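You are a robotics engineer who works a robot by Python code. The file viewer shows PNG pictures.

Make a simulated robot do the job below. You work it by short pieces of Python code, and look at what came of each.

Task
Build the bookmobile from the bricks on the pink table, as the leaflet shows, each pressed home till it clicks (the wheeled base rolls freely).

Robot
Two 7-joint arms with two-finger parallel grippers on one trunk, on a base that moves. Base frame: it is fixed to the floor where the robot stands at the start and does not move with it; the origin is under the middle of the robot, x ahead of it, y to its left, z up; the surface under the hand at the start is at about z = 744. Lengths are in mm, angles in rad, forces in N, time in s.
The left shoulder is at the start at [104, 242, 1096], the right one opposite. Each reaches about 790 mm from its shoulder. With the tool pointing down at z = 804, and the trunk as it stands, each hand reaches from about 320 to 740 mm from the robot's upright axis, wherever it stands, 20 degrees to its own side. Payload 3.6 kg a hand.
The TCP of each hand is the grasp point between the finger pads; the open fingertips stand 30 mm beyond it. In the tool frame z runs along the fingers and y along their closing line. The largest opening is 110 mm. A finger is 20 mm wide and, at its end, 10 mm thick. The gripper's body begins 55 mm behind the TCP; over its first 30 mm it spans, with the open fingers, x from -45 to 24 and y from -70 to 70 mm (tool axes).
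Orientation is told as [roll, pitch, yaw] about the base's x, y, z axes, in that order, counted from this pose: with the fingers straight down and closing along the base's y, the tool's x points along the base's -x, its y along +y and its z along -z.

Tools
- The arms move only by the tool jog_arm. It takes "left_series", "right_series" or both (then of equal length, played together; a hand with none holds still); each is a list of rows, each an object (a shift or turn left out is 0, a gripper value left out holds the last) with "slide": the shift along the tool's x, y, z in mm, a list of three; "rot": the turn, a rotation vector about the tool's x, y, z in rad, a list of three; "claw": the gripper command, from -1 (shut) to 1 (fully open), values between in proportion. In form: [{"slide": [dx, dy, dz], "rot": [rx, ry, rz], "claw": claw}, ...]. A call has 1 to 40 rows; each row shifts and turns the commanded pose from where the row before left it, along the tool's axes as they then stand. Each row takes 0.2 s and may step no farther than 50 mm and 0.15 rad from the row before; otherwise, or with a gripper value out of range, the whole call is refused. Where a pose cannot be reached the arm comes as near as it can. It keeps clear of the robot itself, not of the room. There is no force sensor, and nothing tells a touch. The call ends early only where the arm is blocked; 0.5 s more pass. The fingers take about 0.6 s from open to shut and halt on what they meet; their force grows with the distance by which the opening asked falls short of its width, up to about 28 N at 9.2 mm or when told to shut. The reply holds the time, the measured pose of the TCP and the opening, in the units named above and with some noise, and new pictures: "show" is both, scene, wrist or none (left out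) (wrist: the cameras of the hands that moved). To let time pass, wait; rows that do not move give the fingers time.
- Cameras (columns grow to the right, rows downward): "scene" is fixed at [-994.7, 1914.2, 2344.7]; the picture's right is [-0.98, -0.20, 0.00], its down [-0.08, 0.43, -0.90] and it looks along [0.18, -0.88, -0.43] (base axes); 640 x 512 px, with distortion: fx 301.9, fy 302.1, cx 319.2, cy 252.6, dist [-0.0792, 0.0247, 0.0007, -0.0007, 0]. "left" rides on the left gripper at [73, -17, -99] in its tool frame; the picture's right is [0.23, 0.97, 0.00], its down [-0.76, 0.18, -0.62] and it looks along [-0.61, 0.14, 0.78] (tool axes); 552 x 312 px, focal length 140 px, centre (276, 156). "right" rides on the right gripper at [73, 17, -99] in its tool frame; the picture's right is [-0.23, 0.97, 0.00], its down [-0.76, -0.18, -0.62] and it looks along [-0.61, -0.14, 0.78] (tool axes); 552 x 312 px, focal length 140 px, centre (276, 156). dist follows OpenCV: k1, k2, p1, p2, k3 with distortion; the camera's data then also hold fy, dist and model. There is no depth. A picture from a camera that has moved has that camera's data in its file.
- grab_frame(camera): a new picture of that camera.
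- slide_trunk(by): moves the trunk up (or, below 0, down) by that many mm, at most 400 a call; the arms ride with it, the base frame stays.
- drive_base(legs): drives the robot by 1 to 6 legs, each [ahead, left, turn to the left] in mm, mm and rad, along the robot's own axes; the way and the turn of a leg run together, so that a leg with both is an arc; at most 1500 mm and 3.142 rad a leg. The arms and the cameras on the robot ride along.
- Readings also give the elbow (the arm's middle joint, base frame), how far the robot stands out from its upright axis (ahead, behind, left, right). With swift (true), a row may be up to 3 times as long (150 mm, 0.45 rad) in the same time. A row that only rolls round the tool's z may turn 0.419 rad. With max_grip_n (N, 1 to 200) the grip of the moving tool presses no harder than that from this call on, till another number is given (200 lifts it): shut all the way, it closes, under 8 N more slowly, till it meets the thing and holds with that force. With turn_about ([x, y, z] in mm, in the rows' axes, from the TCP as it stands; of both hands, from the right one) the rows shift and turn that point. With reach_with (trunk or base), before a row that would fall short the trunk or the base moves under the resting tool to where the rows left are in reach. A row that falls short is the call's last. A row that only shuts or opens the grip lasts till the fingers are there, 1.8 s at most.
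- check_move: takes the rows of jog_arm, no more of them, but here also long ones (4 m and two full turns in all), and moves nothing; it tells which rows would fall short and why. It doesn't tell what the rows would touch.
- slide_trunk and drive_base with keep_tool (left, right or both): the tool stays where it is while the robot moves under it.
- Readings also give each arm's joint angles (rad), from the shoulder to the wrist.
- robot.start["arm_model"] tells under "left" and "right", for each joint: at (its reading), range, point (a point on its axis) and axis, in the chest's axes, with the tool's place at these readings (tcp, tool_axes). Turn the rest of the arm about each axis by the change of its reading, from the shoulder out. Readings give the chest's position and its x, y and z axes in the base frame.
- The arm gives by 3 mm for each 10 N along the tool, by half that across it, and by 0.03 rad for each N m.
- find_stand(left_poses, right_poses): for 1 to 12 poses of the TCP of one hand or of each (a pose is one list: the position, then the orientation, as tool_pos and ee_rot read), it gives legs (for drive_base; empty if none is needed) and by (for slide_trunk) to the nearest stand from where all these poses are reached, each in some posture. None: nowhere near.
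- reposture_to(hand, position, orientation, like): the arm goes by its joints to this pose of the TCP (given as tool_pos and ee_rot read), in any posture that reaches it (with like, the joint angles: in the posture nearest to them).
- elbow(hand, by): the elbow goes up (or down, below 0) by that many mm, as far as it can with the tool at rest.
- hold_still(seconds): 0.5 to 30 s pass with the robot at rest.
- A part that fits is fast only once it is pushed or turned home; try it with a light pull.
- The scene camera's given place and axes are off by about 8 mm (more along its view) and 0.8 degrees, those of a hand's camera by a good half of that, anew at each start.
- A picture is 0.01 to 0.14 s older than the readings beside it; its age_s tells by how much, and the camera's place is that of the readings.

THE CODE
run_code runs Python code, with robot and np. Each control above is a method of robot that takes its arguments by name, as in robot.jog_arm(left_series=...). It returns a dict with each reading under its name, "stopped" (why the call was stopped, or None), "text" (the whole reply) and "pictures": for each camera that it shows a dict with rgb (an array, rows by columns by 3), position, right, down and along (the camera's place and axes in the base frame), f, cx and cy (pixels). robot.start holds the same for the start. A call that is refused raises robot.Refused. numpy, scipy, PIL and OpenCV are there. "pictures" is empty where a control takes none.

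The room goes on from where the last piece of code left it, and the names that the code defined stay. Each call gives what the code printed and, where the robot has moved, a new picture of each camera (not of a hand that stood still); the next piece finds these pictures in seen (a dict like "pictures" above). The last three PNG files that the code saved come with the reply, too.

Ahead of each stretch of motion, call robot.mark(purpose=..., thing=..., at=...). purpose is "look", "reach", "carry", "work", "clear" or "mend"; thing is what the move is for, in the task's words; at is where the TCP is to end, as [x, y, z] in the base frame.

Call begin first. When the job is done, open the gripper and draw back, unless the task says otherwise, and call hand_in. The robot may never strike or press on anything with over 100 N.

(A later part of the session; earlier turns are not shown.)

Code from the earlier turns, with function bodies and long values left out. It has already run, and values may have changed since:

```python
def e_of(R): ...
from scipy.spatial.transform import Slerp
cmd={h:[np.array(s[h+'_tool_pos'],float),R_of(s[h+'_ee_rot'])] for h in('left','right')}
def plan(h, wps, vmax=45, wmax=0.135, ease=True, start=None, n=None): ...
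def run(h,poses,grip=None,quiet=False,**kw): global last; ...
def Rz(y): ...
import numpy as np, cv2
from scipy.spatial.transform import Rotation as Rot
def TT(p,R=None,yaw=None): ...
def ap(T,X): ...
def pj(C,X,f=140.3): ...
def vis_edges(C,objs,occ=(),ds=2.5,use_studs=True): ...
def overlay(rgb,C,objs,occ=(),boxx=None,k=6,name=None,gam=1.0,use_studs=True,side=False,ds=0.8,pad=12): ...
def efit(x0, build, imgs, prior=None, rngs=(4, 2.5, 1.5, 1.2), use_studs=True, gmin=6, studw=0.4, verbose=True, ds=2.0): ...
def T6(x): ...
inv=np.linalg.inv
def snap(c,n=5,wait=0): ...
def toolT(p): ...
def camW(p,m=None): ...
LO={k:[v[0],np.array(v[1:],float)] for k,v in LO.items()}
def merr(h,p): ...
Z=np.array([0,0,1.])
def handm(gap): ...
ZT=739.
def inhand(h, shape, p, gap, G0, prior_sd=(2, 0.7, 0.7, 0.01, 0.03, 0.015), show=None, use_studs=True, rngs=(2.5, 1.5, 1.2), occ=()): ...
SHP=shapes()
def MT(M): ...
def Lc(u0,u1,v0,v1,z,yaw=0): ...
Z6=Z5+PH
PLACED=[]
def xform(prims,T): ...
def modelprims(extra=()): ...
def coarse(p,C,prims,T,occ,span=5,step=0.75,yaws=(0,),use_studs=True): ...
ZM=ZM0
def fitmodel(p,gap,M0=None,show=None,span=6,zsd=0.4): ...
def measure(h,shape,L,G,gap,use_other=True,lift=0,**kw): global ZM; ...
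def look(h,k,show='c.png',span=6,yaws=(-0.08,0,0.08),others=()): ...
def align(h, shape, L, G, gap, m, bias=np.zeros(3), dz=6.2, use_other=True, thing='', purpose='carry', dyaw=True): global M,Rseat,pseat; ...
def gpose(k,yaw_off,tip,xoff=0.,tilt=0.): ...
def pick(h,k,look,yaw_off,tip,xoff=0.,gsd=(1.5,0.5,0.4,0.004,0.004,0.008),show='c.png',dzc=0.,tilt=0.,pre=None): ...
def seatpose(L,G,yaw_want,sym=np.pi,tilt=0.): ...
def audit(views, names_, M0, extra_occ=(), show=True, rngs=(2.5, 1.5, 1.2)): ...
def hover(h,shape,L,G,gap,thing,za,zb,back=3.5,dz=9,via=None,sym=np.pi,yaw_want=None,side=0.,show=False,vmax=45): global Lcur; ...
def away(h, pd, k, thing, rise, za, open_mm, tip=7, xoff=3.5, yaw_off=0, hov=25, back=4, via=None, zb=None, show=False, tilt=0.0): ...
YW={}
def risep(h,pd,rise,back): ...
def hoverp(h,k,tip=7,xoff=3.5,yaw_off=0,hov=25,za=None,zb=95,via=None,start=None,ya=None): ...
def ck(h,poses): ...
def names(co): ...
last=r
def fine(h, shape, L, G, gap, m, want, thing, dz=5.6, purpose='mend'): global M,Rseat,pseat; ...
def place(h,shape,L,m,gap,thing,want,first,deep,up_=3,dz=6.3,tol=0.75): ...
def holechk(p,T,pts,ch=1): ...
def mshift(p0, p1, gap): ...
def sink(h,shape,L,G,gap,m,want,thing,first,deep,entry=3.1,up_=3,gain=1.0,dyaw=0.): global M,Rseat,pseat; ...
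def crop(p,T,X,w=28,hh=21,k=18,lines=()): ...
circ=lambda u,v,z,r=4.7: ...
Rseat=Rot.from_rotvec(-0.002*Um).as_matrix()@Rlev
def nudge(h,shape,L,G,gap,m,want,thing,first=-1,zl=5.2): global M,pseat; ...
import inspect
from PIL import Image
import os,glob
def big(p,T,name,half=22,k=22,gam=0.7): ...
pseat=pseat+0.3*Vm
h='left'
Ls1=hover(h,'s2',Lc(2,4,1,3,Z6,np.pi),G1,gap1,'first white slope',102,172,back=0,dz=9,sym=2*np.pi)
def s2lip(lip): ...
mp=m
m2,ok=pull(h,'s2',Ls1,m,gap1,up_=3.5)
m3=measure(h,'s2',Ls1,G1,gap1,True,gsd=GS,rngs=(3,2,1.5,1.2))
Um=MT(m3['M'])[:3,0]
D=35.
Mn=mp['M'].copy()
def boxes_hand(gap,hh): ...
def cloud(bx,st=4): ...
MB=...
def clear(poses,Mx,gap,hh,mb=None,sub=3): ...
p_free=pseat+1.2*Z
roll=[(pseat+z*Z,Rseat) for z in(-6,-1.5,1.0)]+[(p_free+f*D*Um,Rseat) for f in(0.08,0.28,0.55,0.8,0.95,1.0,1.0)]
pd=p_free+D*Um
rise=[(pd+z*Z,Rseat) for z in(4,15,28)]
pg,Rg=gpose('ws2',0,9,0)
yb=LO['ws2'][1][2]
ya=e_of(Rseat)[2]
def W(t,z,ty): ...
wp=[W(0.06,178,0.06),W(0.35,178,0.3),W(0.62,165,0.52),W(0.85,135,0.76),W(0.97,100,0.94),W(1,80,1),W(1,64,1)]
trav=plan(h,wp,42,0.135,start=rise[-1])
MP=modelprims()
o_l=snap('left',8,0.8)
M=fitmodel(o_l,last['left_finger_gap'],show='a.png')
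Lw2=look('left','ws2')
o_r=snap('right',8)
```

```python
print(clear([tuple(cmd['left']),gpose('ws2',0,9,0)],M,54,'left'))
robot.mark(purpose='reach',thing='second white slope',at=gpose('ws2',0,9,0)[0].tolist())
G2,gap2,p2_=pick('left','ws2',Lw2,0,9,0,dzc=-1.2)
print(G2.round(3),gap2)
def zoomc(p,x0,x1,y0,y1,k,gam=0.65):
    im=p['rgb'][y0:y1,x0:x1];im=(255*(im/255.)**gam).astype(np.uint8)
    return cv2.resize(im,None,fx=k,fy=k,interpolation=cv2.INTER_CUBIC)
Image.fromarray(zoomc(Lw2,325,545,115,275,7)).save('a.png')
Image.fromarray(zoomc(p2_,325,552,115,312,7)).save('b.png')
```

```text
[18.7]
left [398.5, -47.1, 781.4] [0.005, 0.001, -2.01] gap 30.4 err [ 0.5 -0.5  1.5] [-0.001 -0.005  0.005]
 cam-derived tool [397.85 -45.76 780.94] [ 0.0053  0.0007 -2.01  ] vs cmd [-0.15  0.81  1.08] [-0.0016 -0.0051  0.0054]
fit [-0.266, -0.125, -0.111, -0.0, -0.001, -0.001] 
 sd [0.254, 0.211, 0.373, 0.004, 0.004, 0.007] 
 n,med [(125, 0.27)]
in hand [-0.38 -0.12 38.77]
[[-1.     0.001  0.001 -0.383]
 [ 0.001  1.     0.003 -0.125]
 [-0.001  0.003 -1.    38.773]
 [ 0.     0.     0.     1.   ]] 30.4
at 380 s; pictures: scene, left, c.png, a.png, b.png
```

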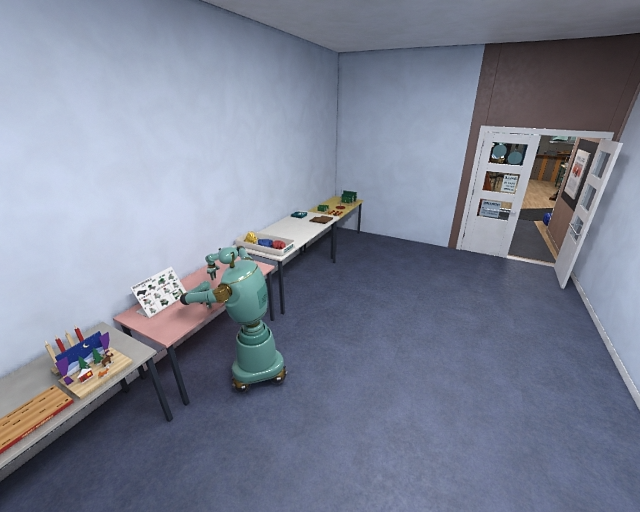

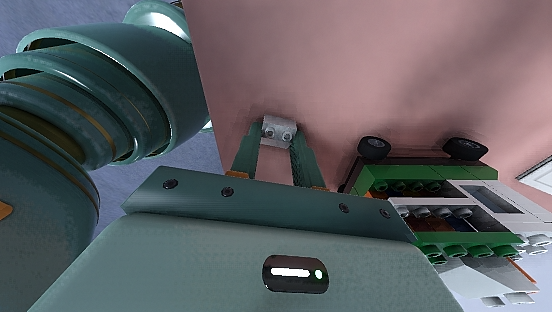

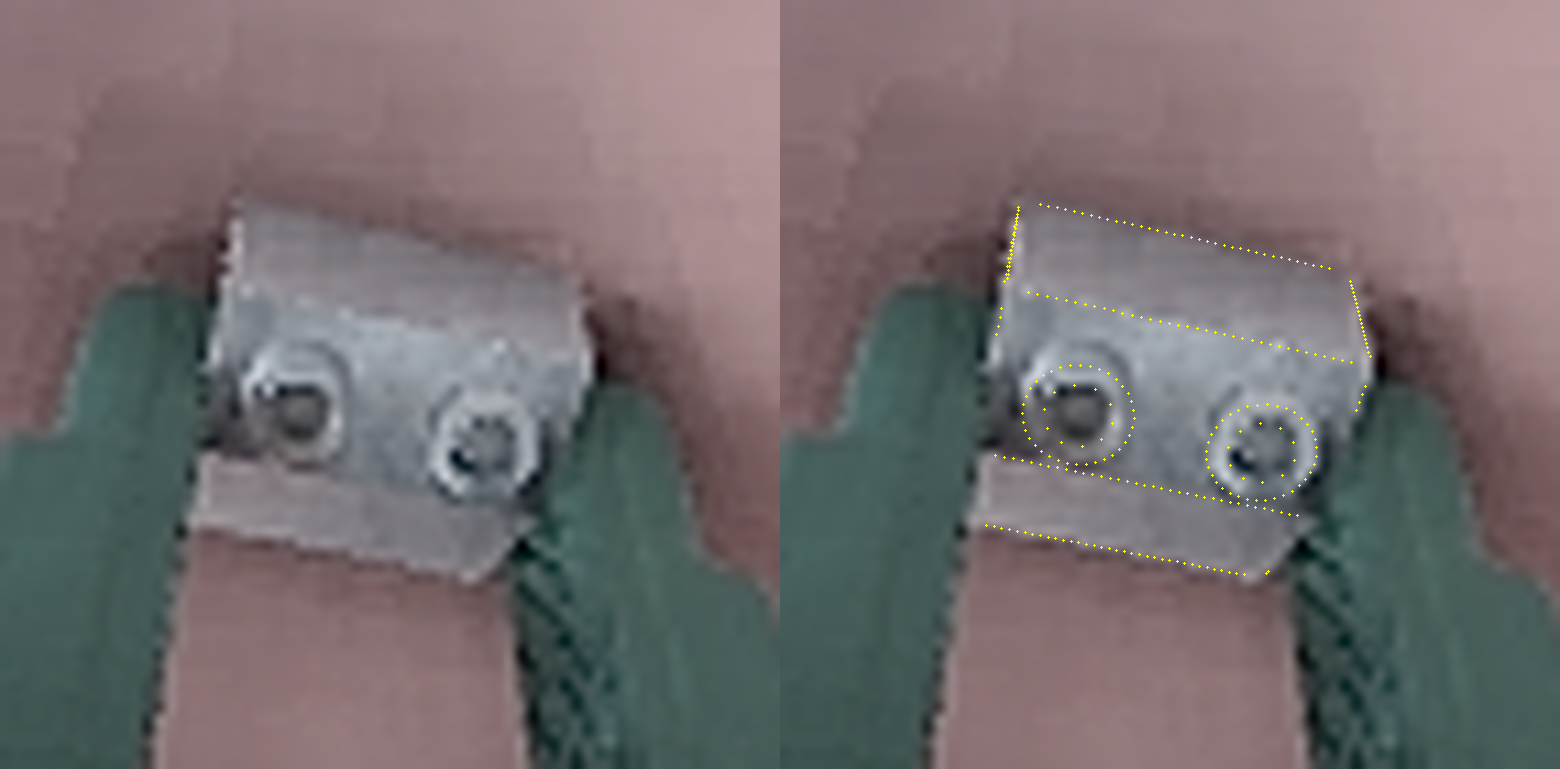

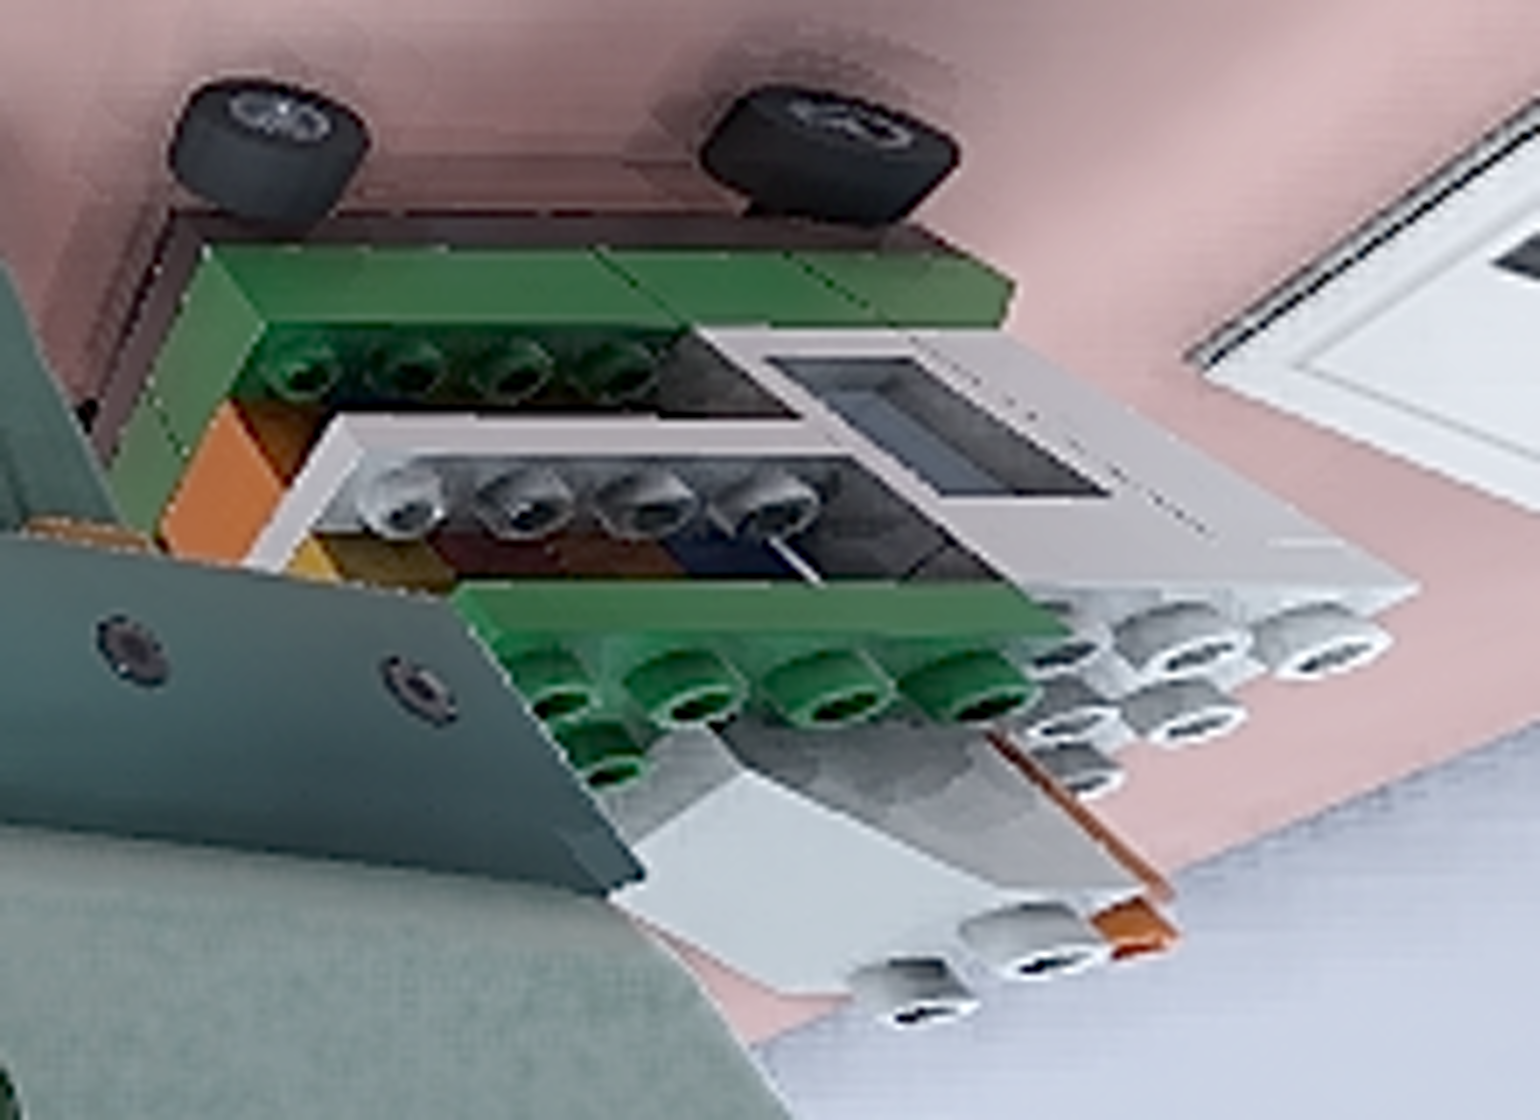

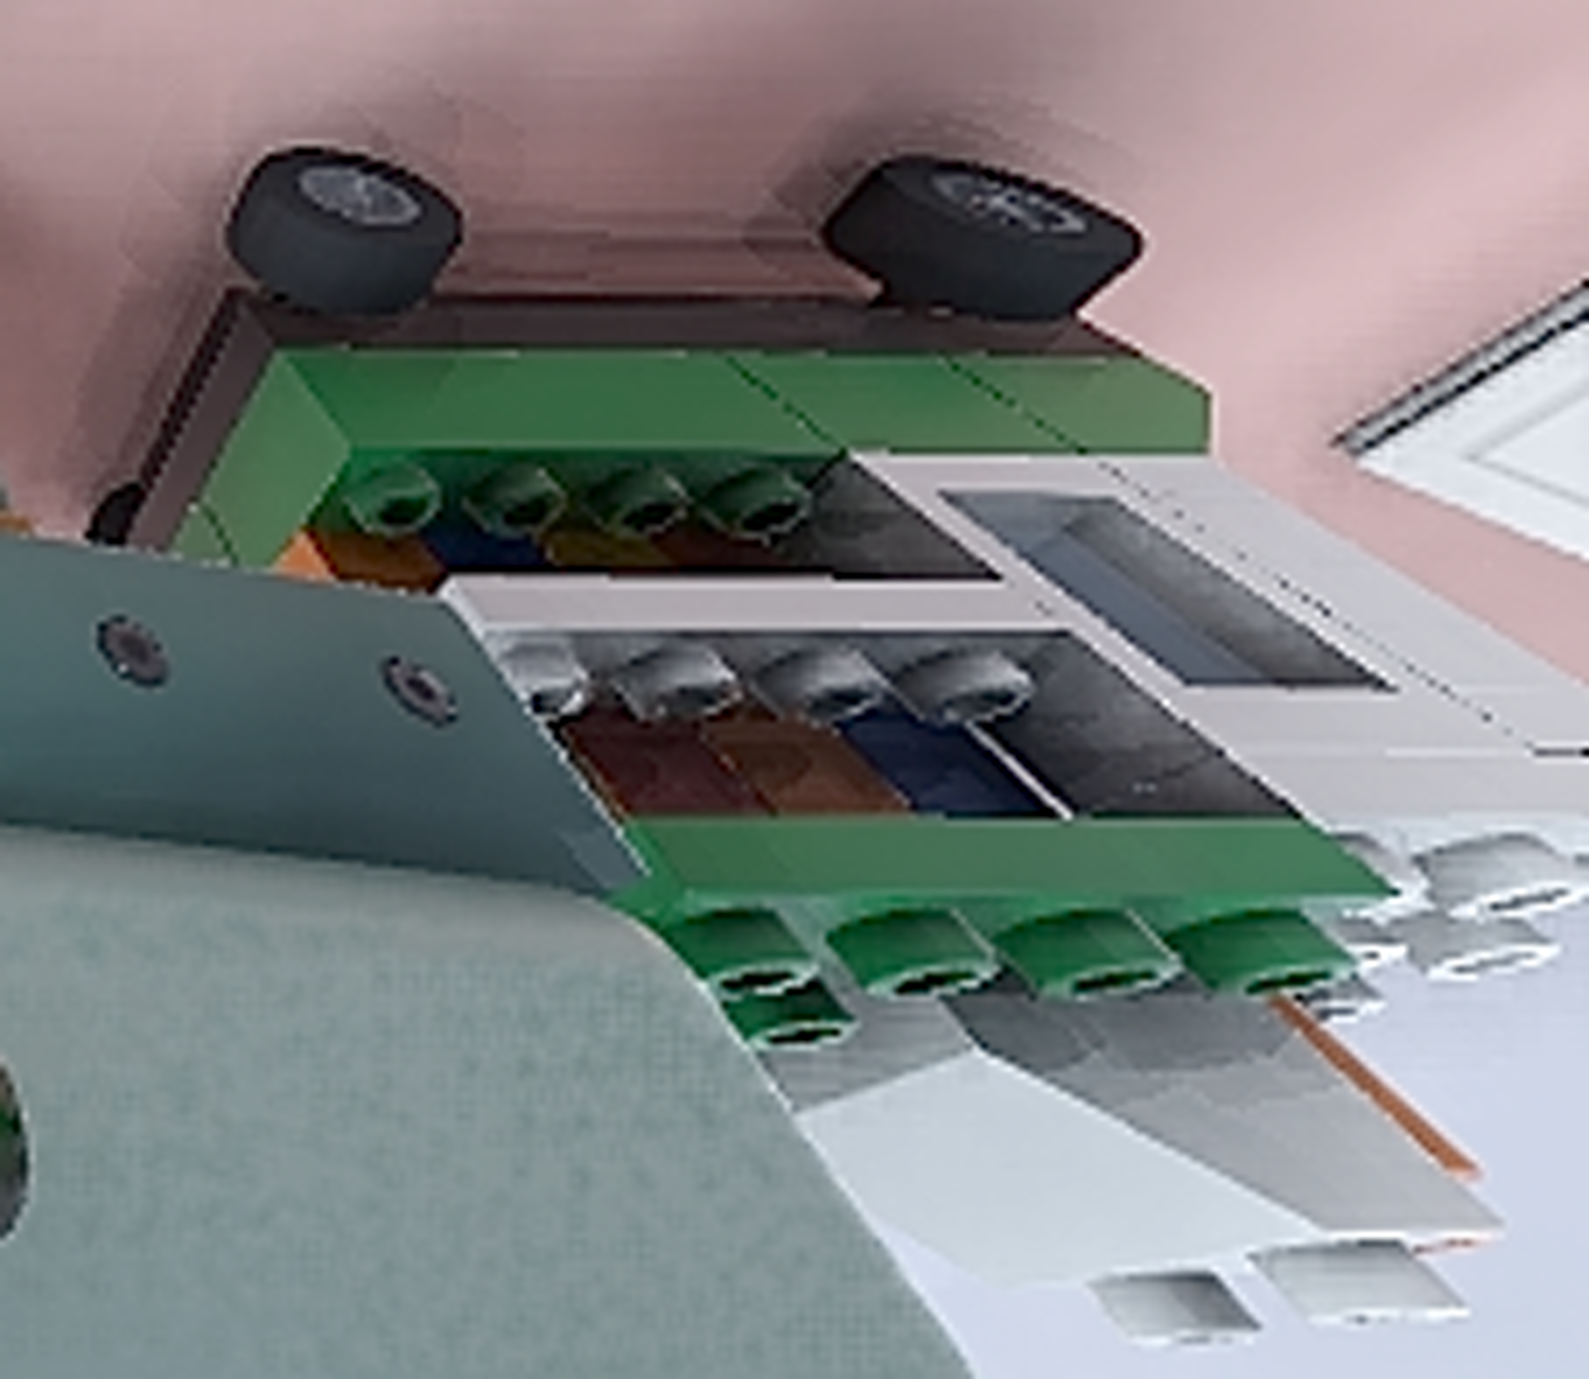

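```python
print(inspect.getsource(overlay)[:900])
for nm in(['WS1'],['P3','WS1'],['P2'],['P1']):
    for p_,g_ in((Lw2,54),(p2_,gap2)):
        x=audit([(p_,g_)],nm,M,show=False);print('   model',x[:6].round(3))
x=audit([(Lw2,54)],['RND'],M,show=True)
os.replace('a.png','c.png')
x=audit([(p2_,gap2)],['RND'],M,show=True)
```

```text
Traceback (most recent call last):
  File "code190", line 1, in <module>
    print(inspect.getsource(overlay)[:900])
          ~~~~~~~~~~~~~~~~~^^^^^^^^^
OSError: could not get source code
at 380 s; pictures: none, as the robot has not moved
```

```python
for nm in(['WS1'],['P3','WS1'],['P2'],['P1']):
    for p_,g_ in((Lw2,54),(p2_,gap2)):
        x=audit([(p_,g_)],nm,M,show=False);print('   model',x[:6].round(3))
x=audit([(Lw2,54)],['RND'],M,show=True)
os.replace('a.png','c.png')
x=audit([(p2_,gap2)],['RND'],M,show=True)
```

```text
WS1 [0.051 0.074 0.043 0.005 0.024 0.001]
   model [ 2.38   0.07   1.988  0.01  -0.    -0.002]
WS1 [0.078 0.107 0.112 0.007 0.024 0.   ]
   model [ 1.18   0.616  1.192  0.009  0.003 -0.001]
P3 [ 0.055  0.084  0.119 -0.006 -0.002  0.001]
WS1 [0.054 0.076 0.054 0.004 0.026 0.001]
   model [ 2.356  0.082  1.997  0.01  -0.    -0.002]
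P3 [-0.001 -0.003 -0.518  0.029  0.002  0.   ]
WS1 [0.077 0.105 0.198 0.008 0.023 0.   ]
   model [ 1.374  0.515  1.107  0.008  0.001 -0.   ]
P2 [-0.015 -0.01  -0.608  0.023  0.006  0.   ]
   model [ 2.339  0.089  2.028  0.009 -0.    -0.002]
P2 [ 0.001  0.001 -0.436  0.01   0.007 -0.001]
   model [ 1.176  0.628  1.204  0.01   0.002 -0.001]
P1 [-0.014 -0.032 -0.111  0.008  0.004  0.001]
   model [ 2.356  0.095  2.019  0.009 -0.001 -0.002]
P1 [-0.024 -0.054 -0.053  0.004  0.004  0.001]
   model [ 1.269  0.58   1.157  0.009  0.002 -0.001]
RND [-0.028 -0.038 -0.414  0.005  0.011 -0.   ]
RND [-0.     0.    -0.104  0.001  0.007 -0.   ]
at 380 s; pictures: c.png, a.png
```

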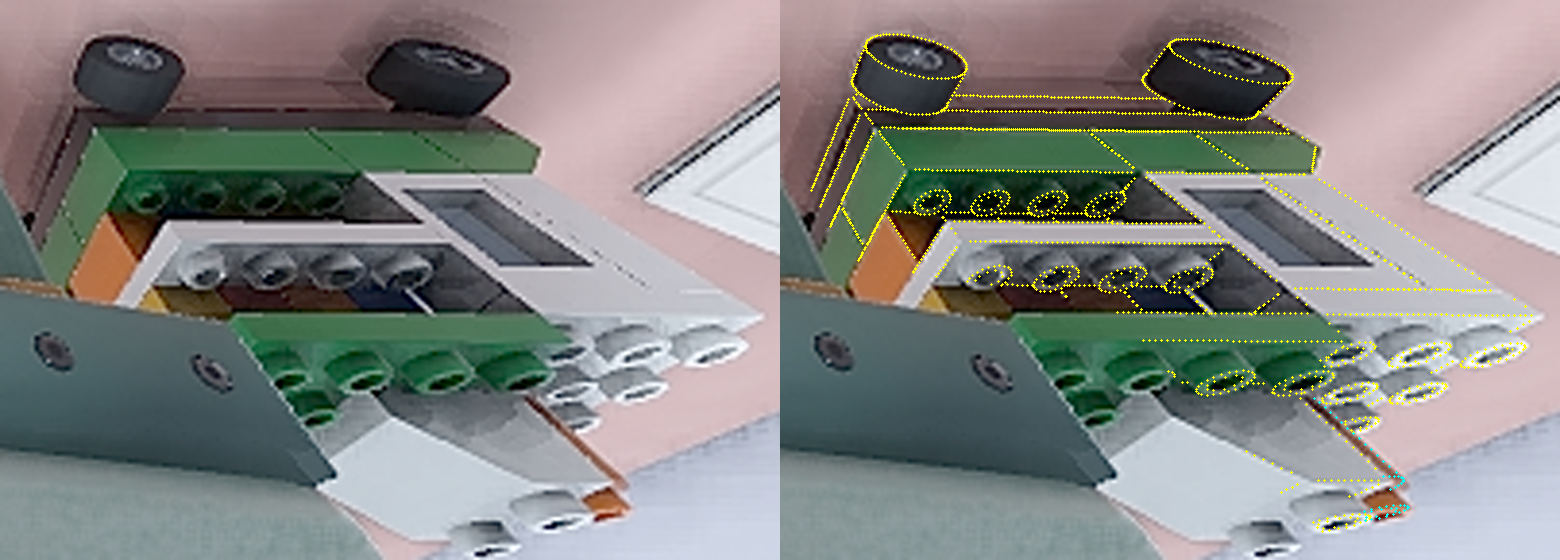

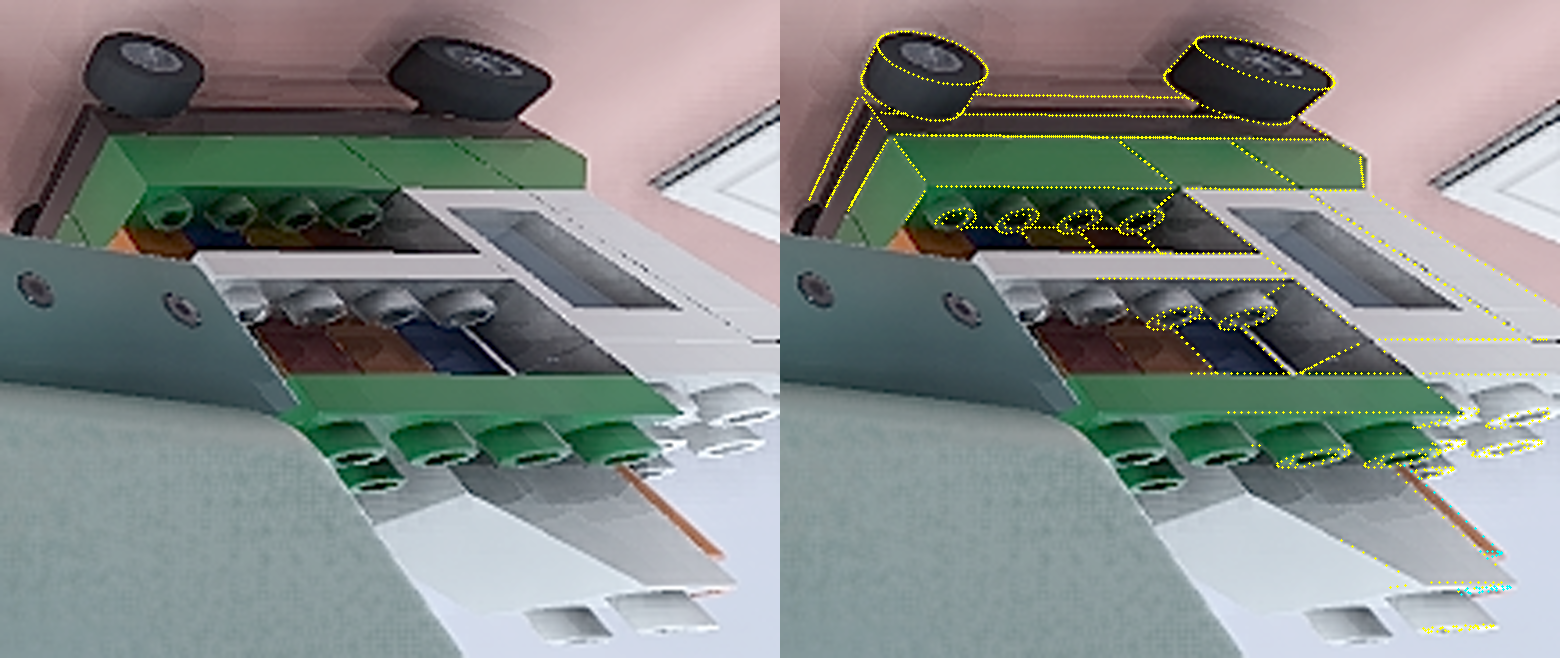

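```python
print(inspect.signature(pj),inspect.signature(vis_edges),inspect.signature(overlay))
def fit6(p,g,occ=None,rngs=(2.5,1.5,1.2),prims=None):
    T0=MT(M);C=camW(p);oc=occ if occ is not None else [(handm(g),toolT(p))];prims=prims or MP
    x0=np.zeros(6);x0[:2]=T0[:2,:2].T@coarse(p,C,prims,T0,oc,5)[:2]
    Tm=lambda x:T0@TT([0,0,50])@T6(x)@TT([0,0,-50])
    x=efit(x0,lambda x:[(C,[(prims,Tm(x))],oc)],[p['rgb']],prior=lambda x:x/np.array([4,4,3,.02,.02,.03]),rngs=rngs,studw=0.7,verbose=False)
    return Tm(x)
ims=[]
for p_,g_,box_ in((Lw2,54,(400,510,195,265)),(p2_,gap2,(420,552,228,312))):
    Tm=fit6(p_,g_)
    overlay(p_['rgb'],camW(p_),[(xform(SHP['s2'],Ls1),Tm),(xform(SHP['p44'],PLACED[17][2]),Tm)],[],k=None,name='t%d.png'%len(ims),gam=0.7,side=True,pad=4,ds=1.0)
    ims.append(Image.open('t%d.png'%len(ims)))
print([i.size for i in ims])
ims[0].save('a.png');ims[1].save('b.png')
```

```text
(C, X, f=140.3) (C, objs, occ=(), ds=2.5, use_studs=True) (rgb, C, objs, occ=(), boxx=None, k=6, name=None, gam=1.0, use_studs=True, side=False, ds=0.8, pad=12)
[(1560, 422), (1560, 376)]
at 380 s; pictures: t1.png, a.png, b.png
```

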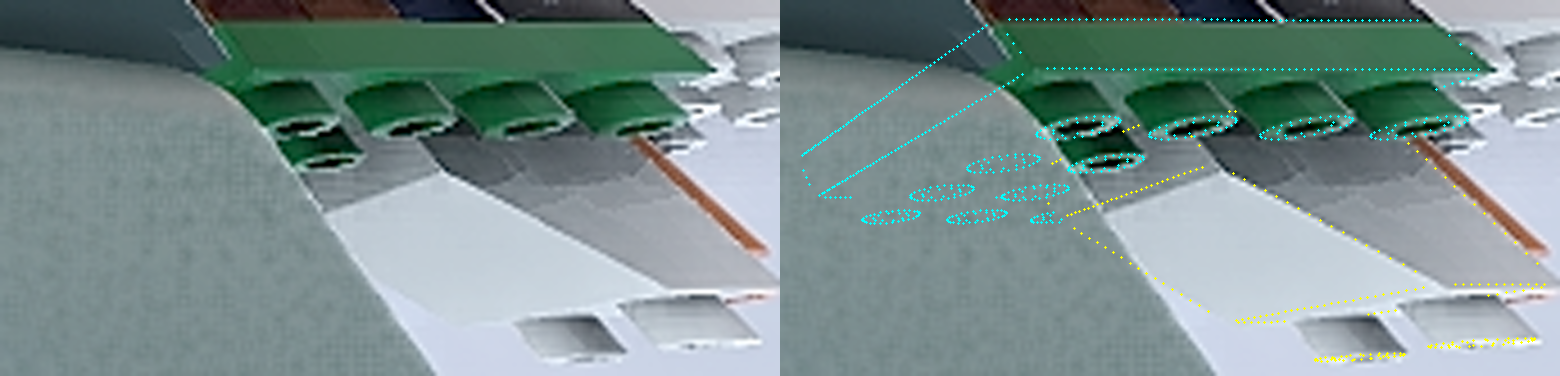

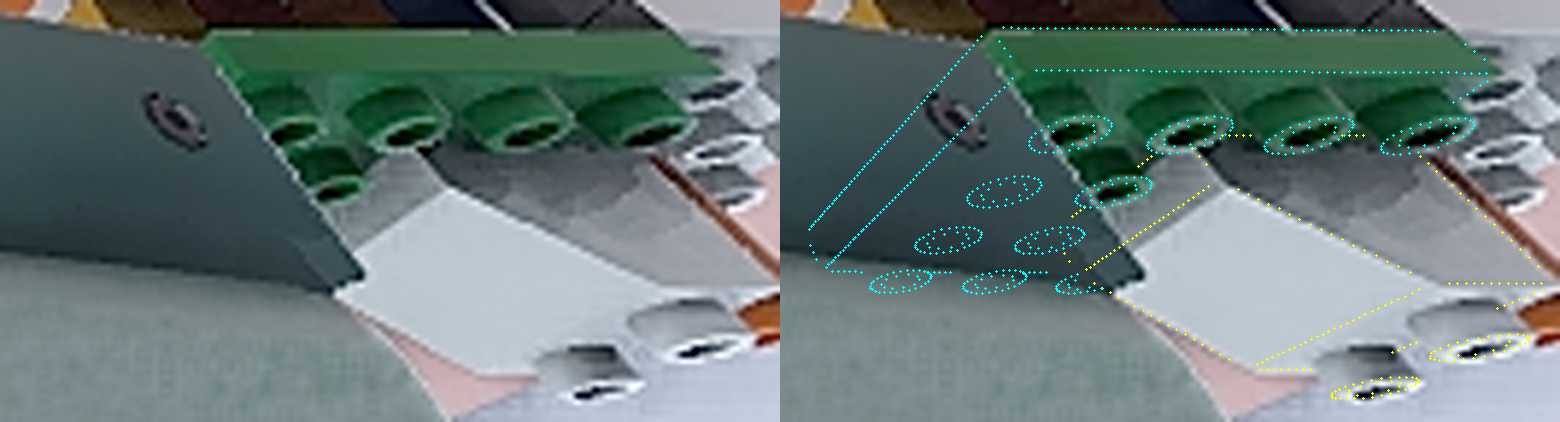

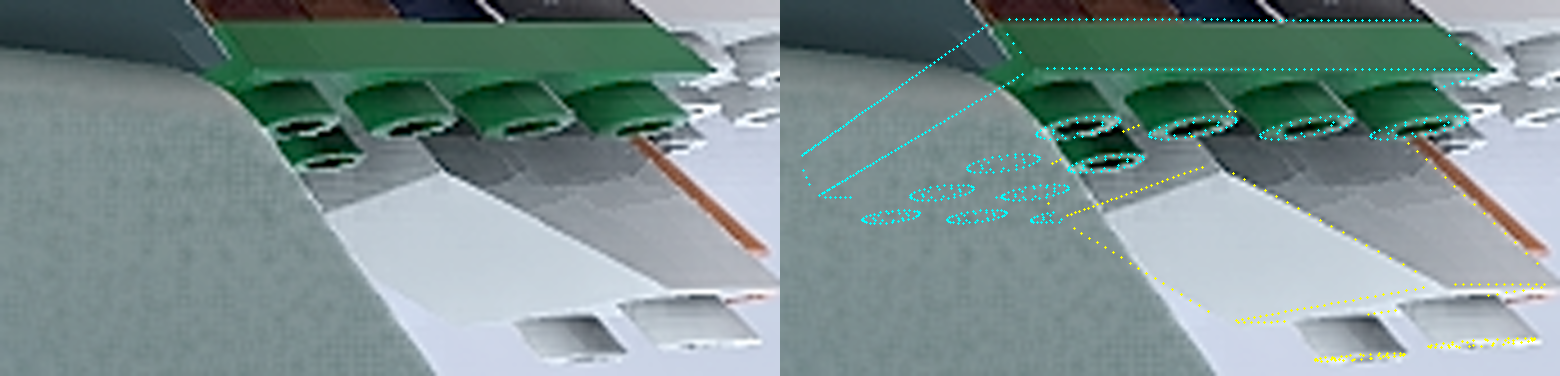

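```python
def rectplane(p,Tm,v,u0,u1,z0,z1,k=20,gam=0.7,grid=True):
    A,B=np.meshgrid(np.arange(u0,u1,1/k),np.arange(z1,z0,-1/k))
    X=ap(Tm,np.c_[A.ravel(),np.full(A.size,v),B.ravel()]);uv=pj(camW(p),X)
    uv=np.asarray(uv[0] if isinstance(uv,tuple) else uv)[:,:2].astype(np.float32)-0.5
    im=cv2.remap(p['rgb'],uv[:,0].reshape(A.shape),uv[:,1].reshape(A.shape),cv2.INTER_CUBIC)
    return np.ascontiguousarray((255*(im/255.)**gam).astype(np.uint8))
def hl(im,z1,zs,k=20,col=(255,0,0)):
    for z in zs:
        y=int(round((z1-z)*k));im[y,::6]=col
    return im
def vl(im,u0,us,k=20,col=(255,0,0)):
    for u in us:
        x=int(round((u-u0)*k));im[::6,x]=col
    return im
TmA=fit6(Lw2,54);TmB=fit6(p2_,gap2)
r=pj(camW(p2_),ap(TmB,np.array([[0,32,50.]])));print(r)
out=[]
for p_,Tm in((Lw2,TmA),(p2_,TmB)):
    im=rectplane(p_,Tm,31.9,28,70,26,56,k=18);hl(im,56,[32,38.4,51.2],18);vl(im,28,[32,48,63.9],18);out.append(im)
Image.fromarray(np.hstack(out)).save('a.png')
out=[]
for p_,Tm in((Lw2,TmA),(p2_,TmB)):
    im=rectplane(p_,Tm,15.9,-38,4,98,130,k=18);hl(im,130,[102.4,108.8,121.6],18);vl(im,-38,[-31.9,-16,-0.1],18);out.append(im)
Image.fromarray(np.hstack(out)).save('b.png')
out=[]
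for p_,Tm in((Lw2,TmA),(p2_,TmB)):
    im=rectplane(p_,Tm,31.9,-70,56,66,110,k=12);hl(im,110,[70.4,76.8,89.6,96,102.4],12);vl(im,-70,[-63.9,-0.1,32,47.9],12);out.append(im)
Image.fromarray(np.vstack(out)).save('c.png')
```

```text
[[444.3172 178.6709]]
at 380 s; pictures: a.png, b.png, c.png
```

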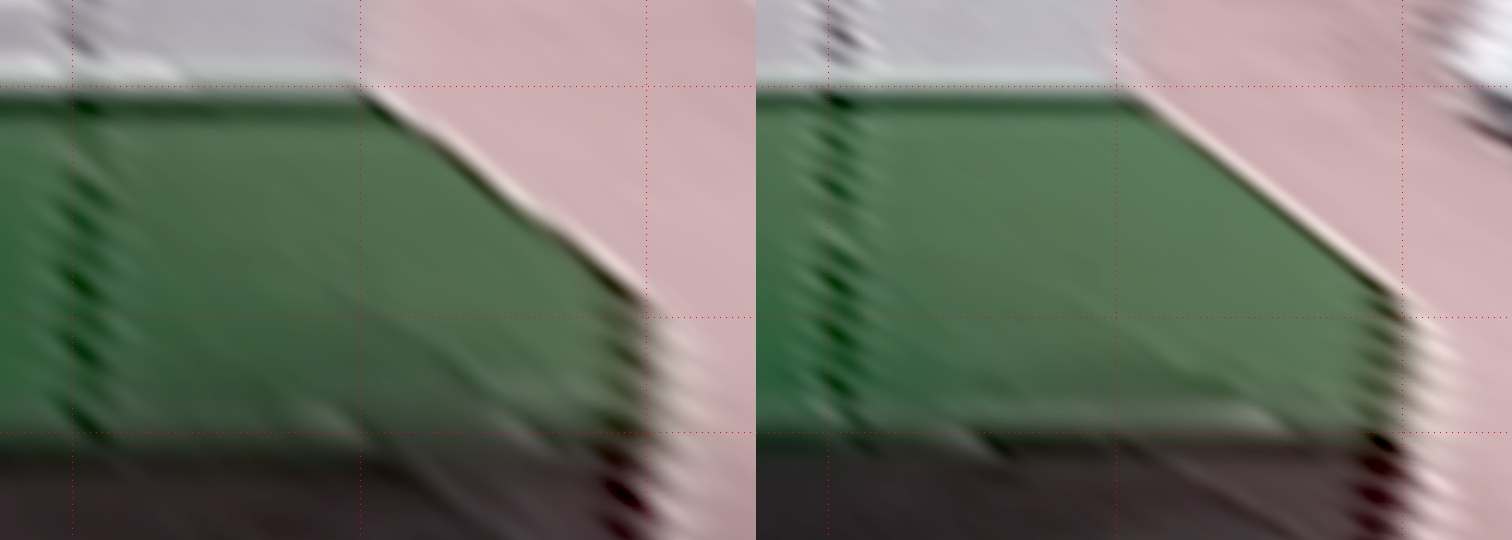

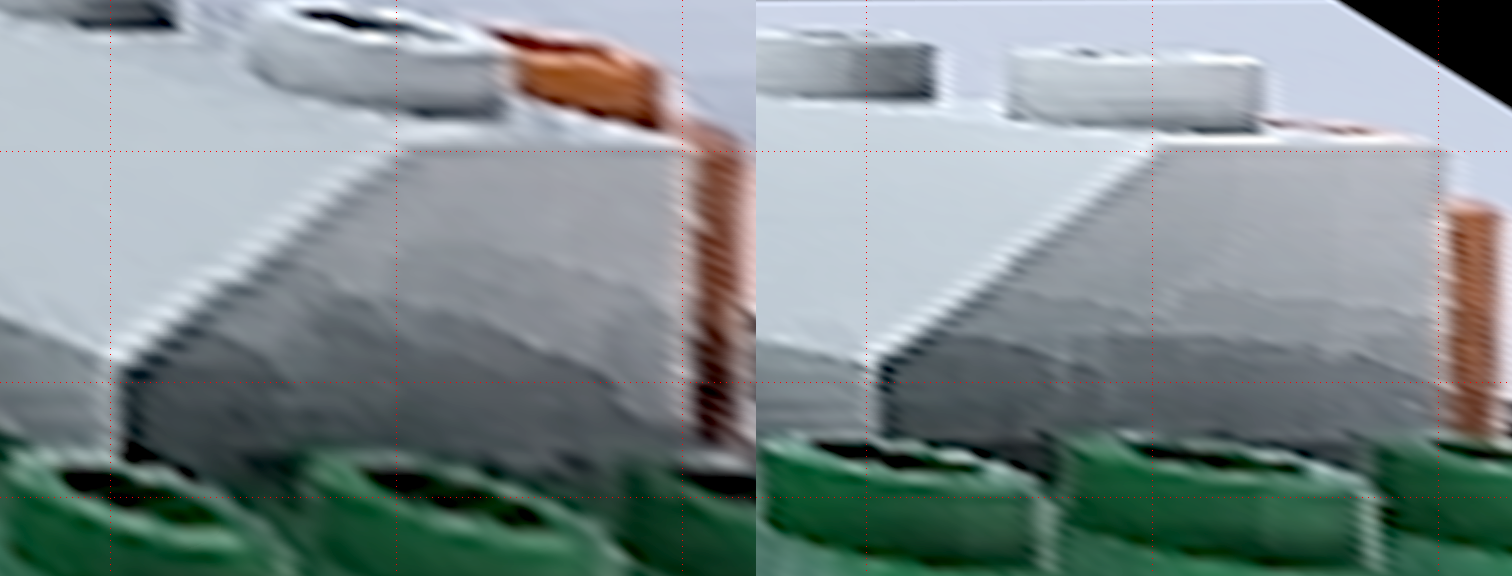

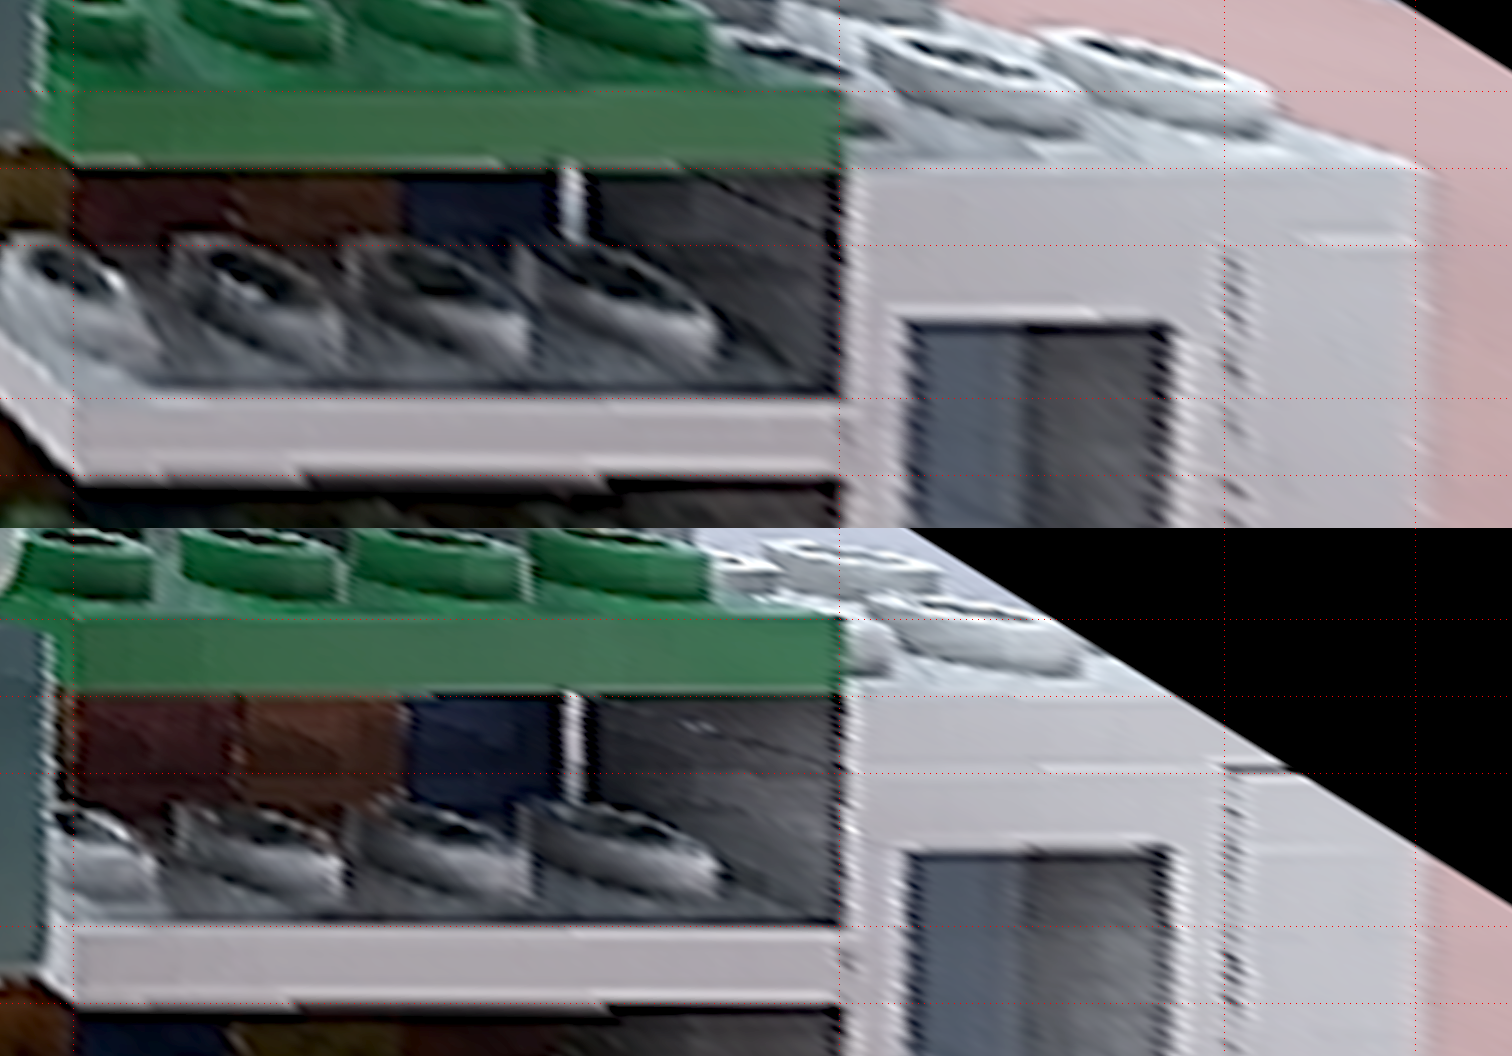

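```python
SHP['s2']=s2lip(7.6);MP=modelprims()
T=toolT(p2_);G0=G2.copy();G0[2,3]=T[2,3]-ZT
G2=inhand('left','s2',p2_,gap2,G0,prior_sd=(1.5,0.5,0.3,0.004,0.004,0.008));print(G2[:3,3].round(2))
h='left';Ls2,ps,Rs=seatpose(Lc(0,2,1,3,Z6,0),G2,M[3],2*np.pi)
Um=MT(M)[:3,0];Vm=MT(M)[:3,1]
pa=cmd[h][0].copy();ya=e_of(cmd[h][1])[2];yb=e_of(Rs)[2];pb=ps+9*Z-2.0*Um-1.0*Z
def W2(t,z,ty): return (np.r_[pa[:2]*(1-t)+pb[:2]*t,ZT+z],Rz(ya+(yb-ya)*ty))
wp=[W2(0,75,0),W2(0.03,105,0.08),W2(0.12,140,0.25),W2(0.35,165,0.5),W2(0.65,170,0.75),W2(0.92,166,0.95),W2(1,159,1)]
poses=plan(h,wp+[(pb,Rs)],42,0.135)
poses=poses[:-1]+plan(h,[W2(1,157,1),(pb,Rs)],18,start=poses[-2])
for p_,R_ in poses: print(ap(inv(MT(M)),p_).round(1),round(e_of(R_)[2],2))
_bh=boxes_hand
boxes_hand=lambda g,hh: np.vstack([_bh(g,hh),[[-16.5,16.5,-16,16,14,39]]])
print(clear([tuple(cmd[h])]+poses,M,30.4,'left'));boxes_hand=_bh
print(ck(h,poses))
```

```text
fit [0.219, -0.066, -0.011, 0.0, 0.0, -0.001] 
 sd [0.226, 0.205, 0.289, 0.004, 0.004, 0.007] 
 n,med [(126, 0.28)]
[-0.16 -0.19 38.87]
[-151.1   50.7   54.7] -2.02
[-150.1   50.2   85.2] -1.97
[-147.    48.6  109.7] -1.83
[-143.    46.6  125.1] -1.7
[-138.9   44.6  140.4] -1.57
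[-132.    41.1  147.8] -1.43
[-125.    37.7  155.3] -1.3
[-118.1   34.2  162.8] -1.17
[-109.7   30.   166.3] -1.03
[-100.6   25.5  167.8] -0.9
[-91.6  20.9 169.3] -0.77
[-82.1  16.2 169.8] -0.63
[-71.9  11.1 168.3] -0.5
[-61.7   6.  166.8] -0.37
[-52.1   1.2 160.9] -0.25
[-50.2   0.2 149.3] -0.23
[19.1, 22.2, 43.6, 46.1, 45.8, 41.3, 37.4, 35.7, 30.5, 25.8, 23.9, 23.6, 22.3, 15.1, 5.1, 1.6]
True
at 380 s; pictures: scene
```

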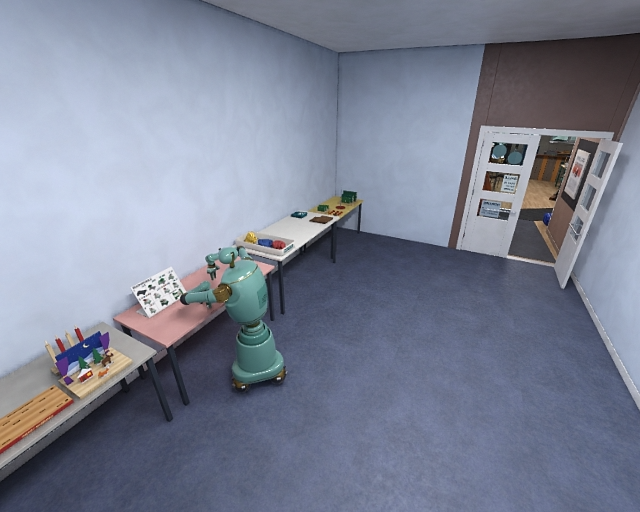

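```python
poses=poses[:-1]+[(pb+4*Z,Rs),(pb,Rs)]
robot.mark(purpose='carry',thing='second white slope',at=pb.tolist())
run(h,poses)
m=measure(h,'s2',Ls2,G2,gap2,gsd=(.7,.3,.4,.004,.006,.004));print(m['M'],m['G'][:3,3])
```

```text
left [485.4, -118.5, 894.1] [0.002, -0.006, -0.229] gap 30.4 err [0.5 0.2 3. ] [ 0.001 -0.006  0.002]
 cam-derived tool [ 483.97 -119.48  892.4 ] [ 0.0026 -0.0089 -0.2318] vs cmd [-0.9  -0.78  1.33] [ 0.0005 -0.0093 -0.0011]
dG [ 0.241  0.094 -0.459  0.001  0.005 -0.001] dM [ 1.004 -1.623  0.005 -0.   ] other [-1.878 -1.051  1.333  0.007 -0.002 -0.   ]
brick vs seat: xyz [-3.98  0.57  9.78] rot [-0.0006 -0.0047 -0.0002]
[ 534.68   -131.8888  741.8052   -0.229 ] [ 0.1203 -0.1027 38.409 ]
at 384 s; pictures: scene, left, a.png, b.png
```

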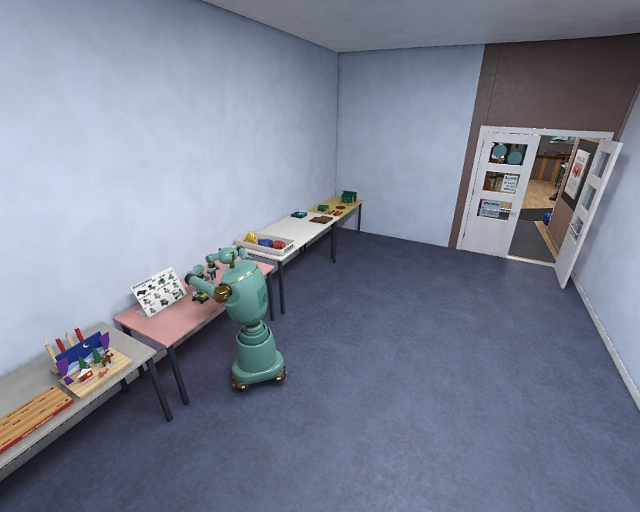

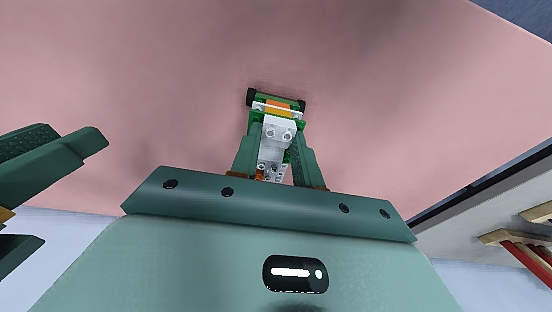

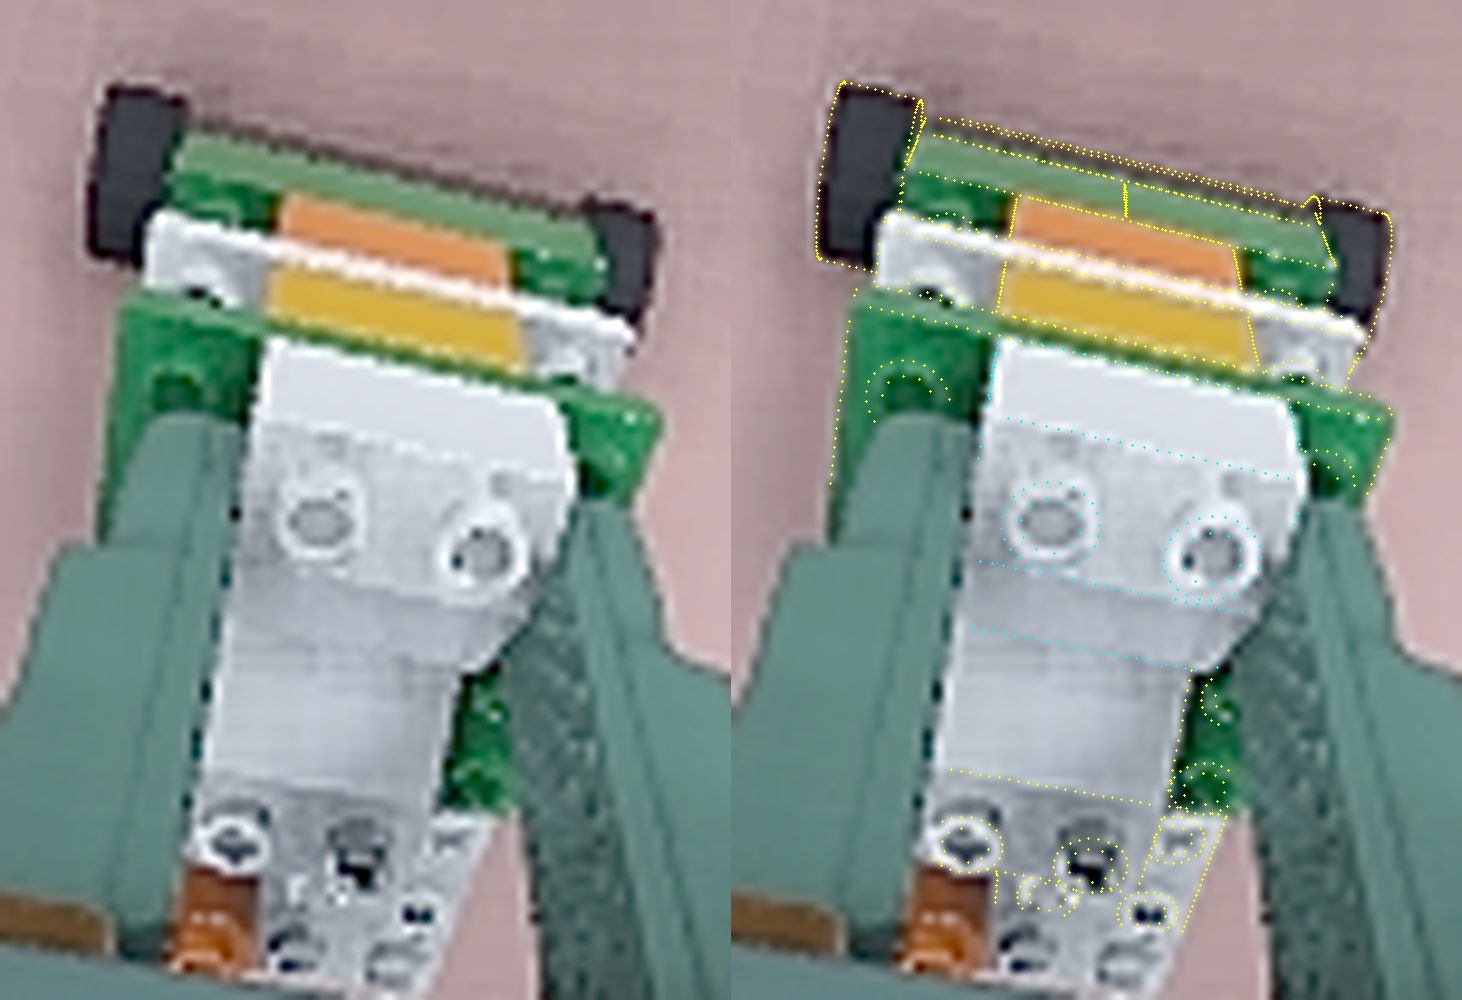

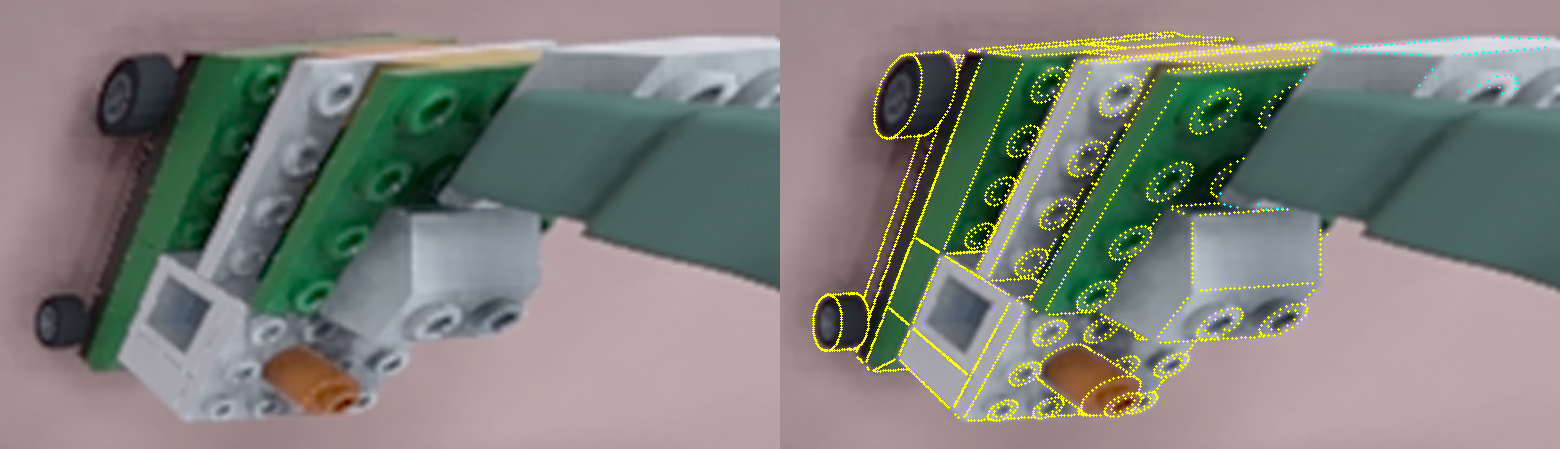

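```python
G2=m['G'];Um=MT(m['M'])[:3,0];Vm=MT(m['M'])[:3,1]
m=align(h,'s2',Ls2,G2,gap2,m,bias=-0.5*Um-0.2*Vm,dz=5.9,thing='second white slope',dyaw=False)
print(m['M'],m['G'][:3,3],m['force'])
```

```text
cam-derived tool [ 487.91 -120.01  888.97] [ 0.0022 -0.0032 -0.2215] vs cmd [-0.17  0.23  1.79] [ 0.0014 -0.0036  0.0093]
dG [-0.137  0.025 -0.019  0.     0.001 -0.   ] dM [ 0.176  0.606  0.562 -0.001] other [-3.431 -0.712  2.679  0.009  0.002  0.007]
brick vs seat: xyz [-0.14  0.27  5.82] rot [-0.0012  0.0017  0.0117]
[ 534.8558 -131.283   742.3617   -0.2302] [-0.0103 -0.0794 38.3904] 5.968872811177259
at 385 s; pictures: scene, left, a.png, b.png
```

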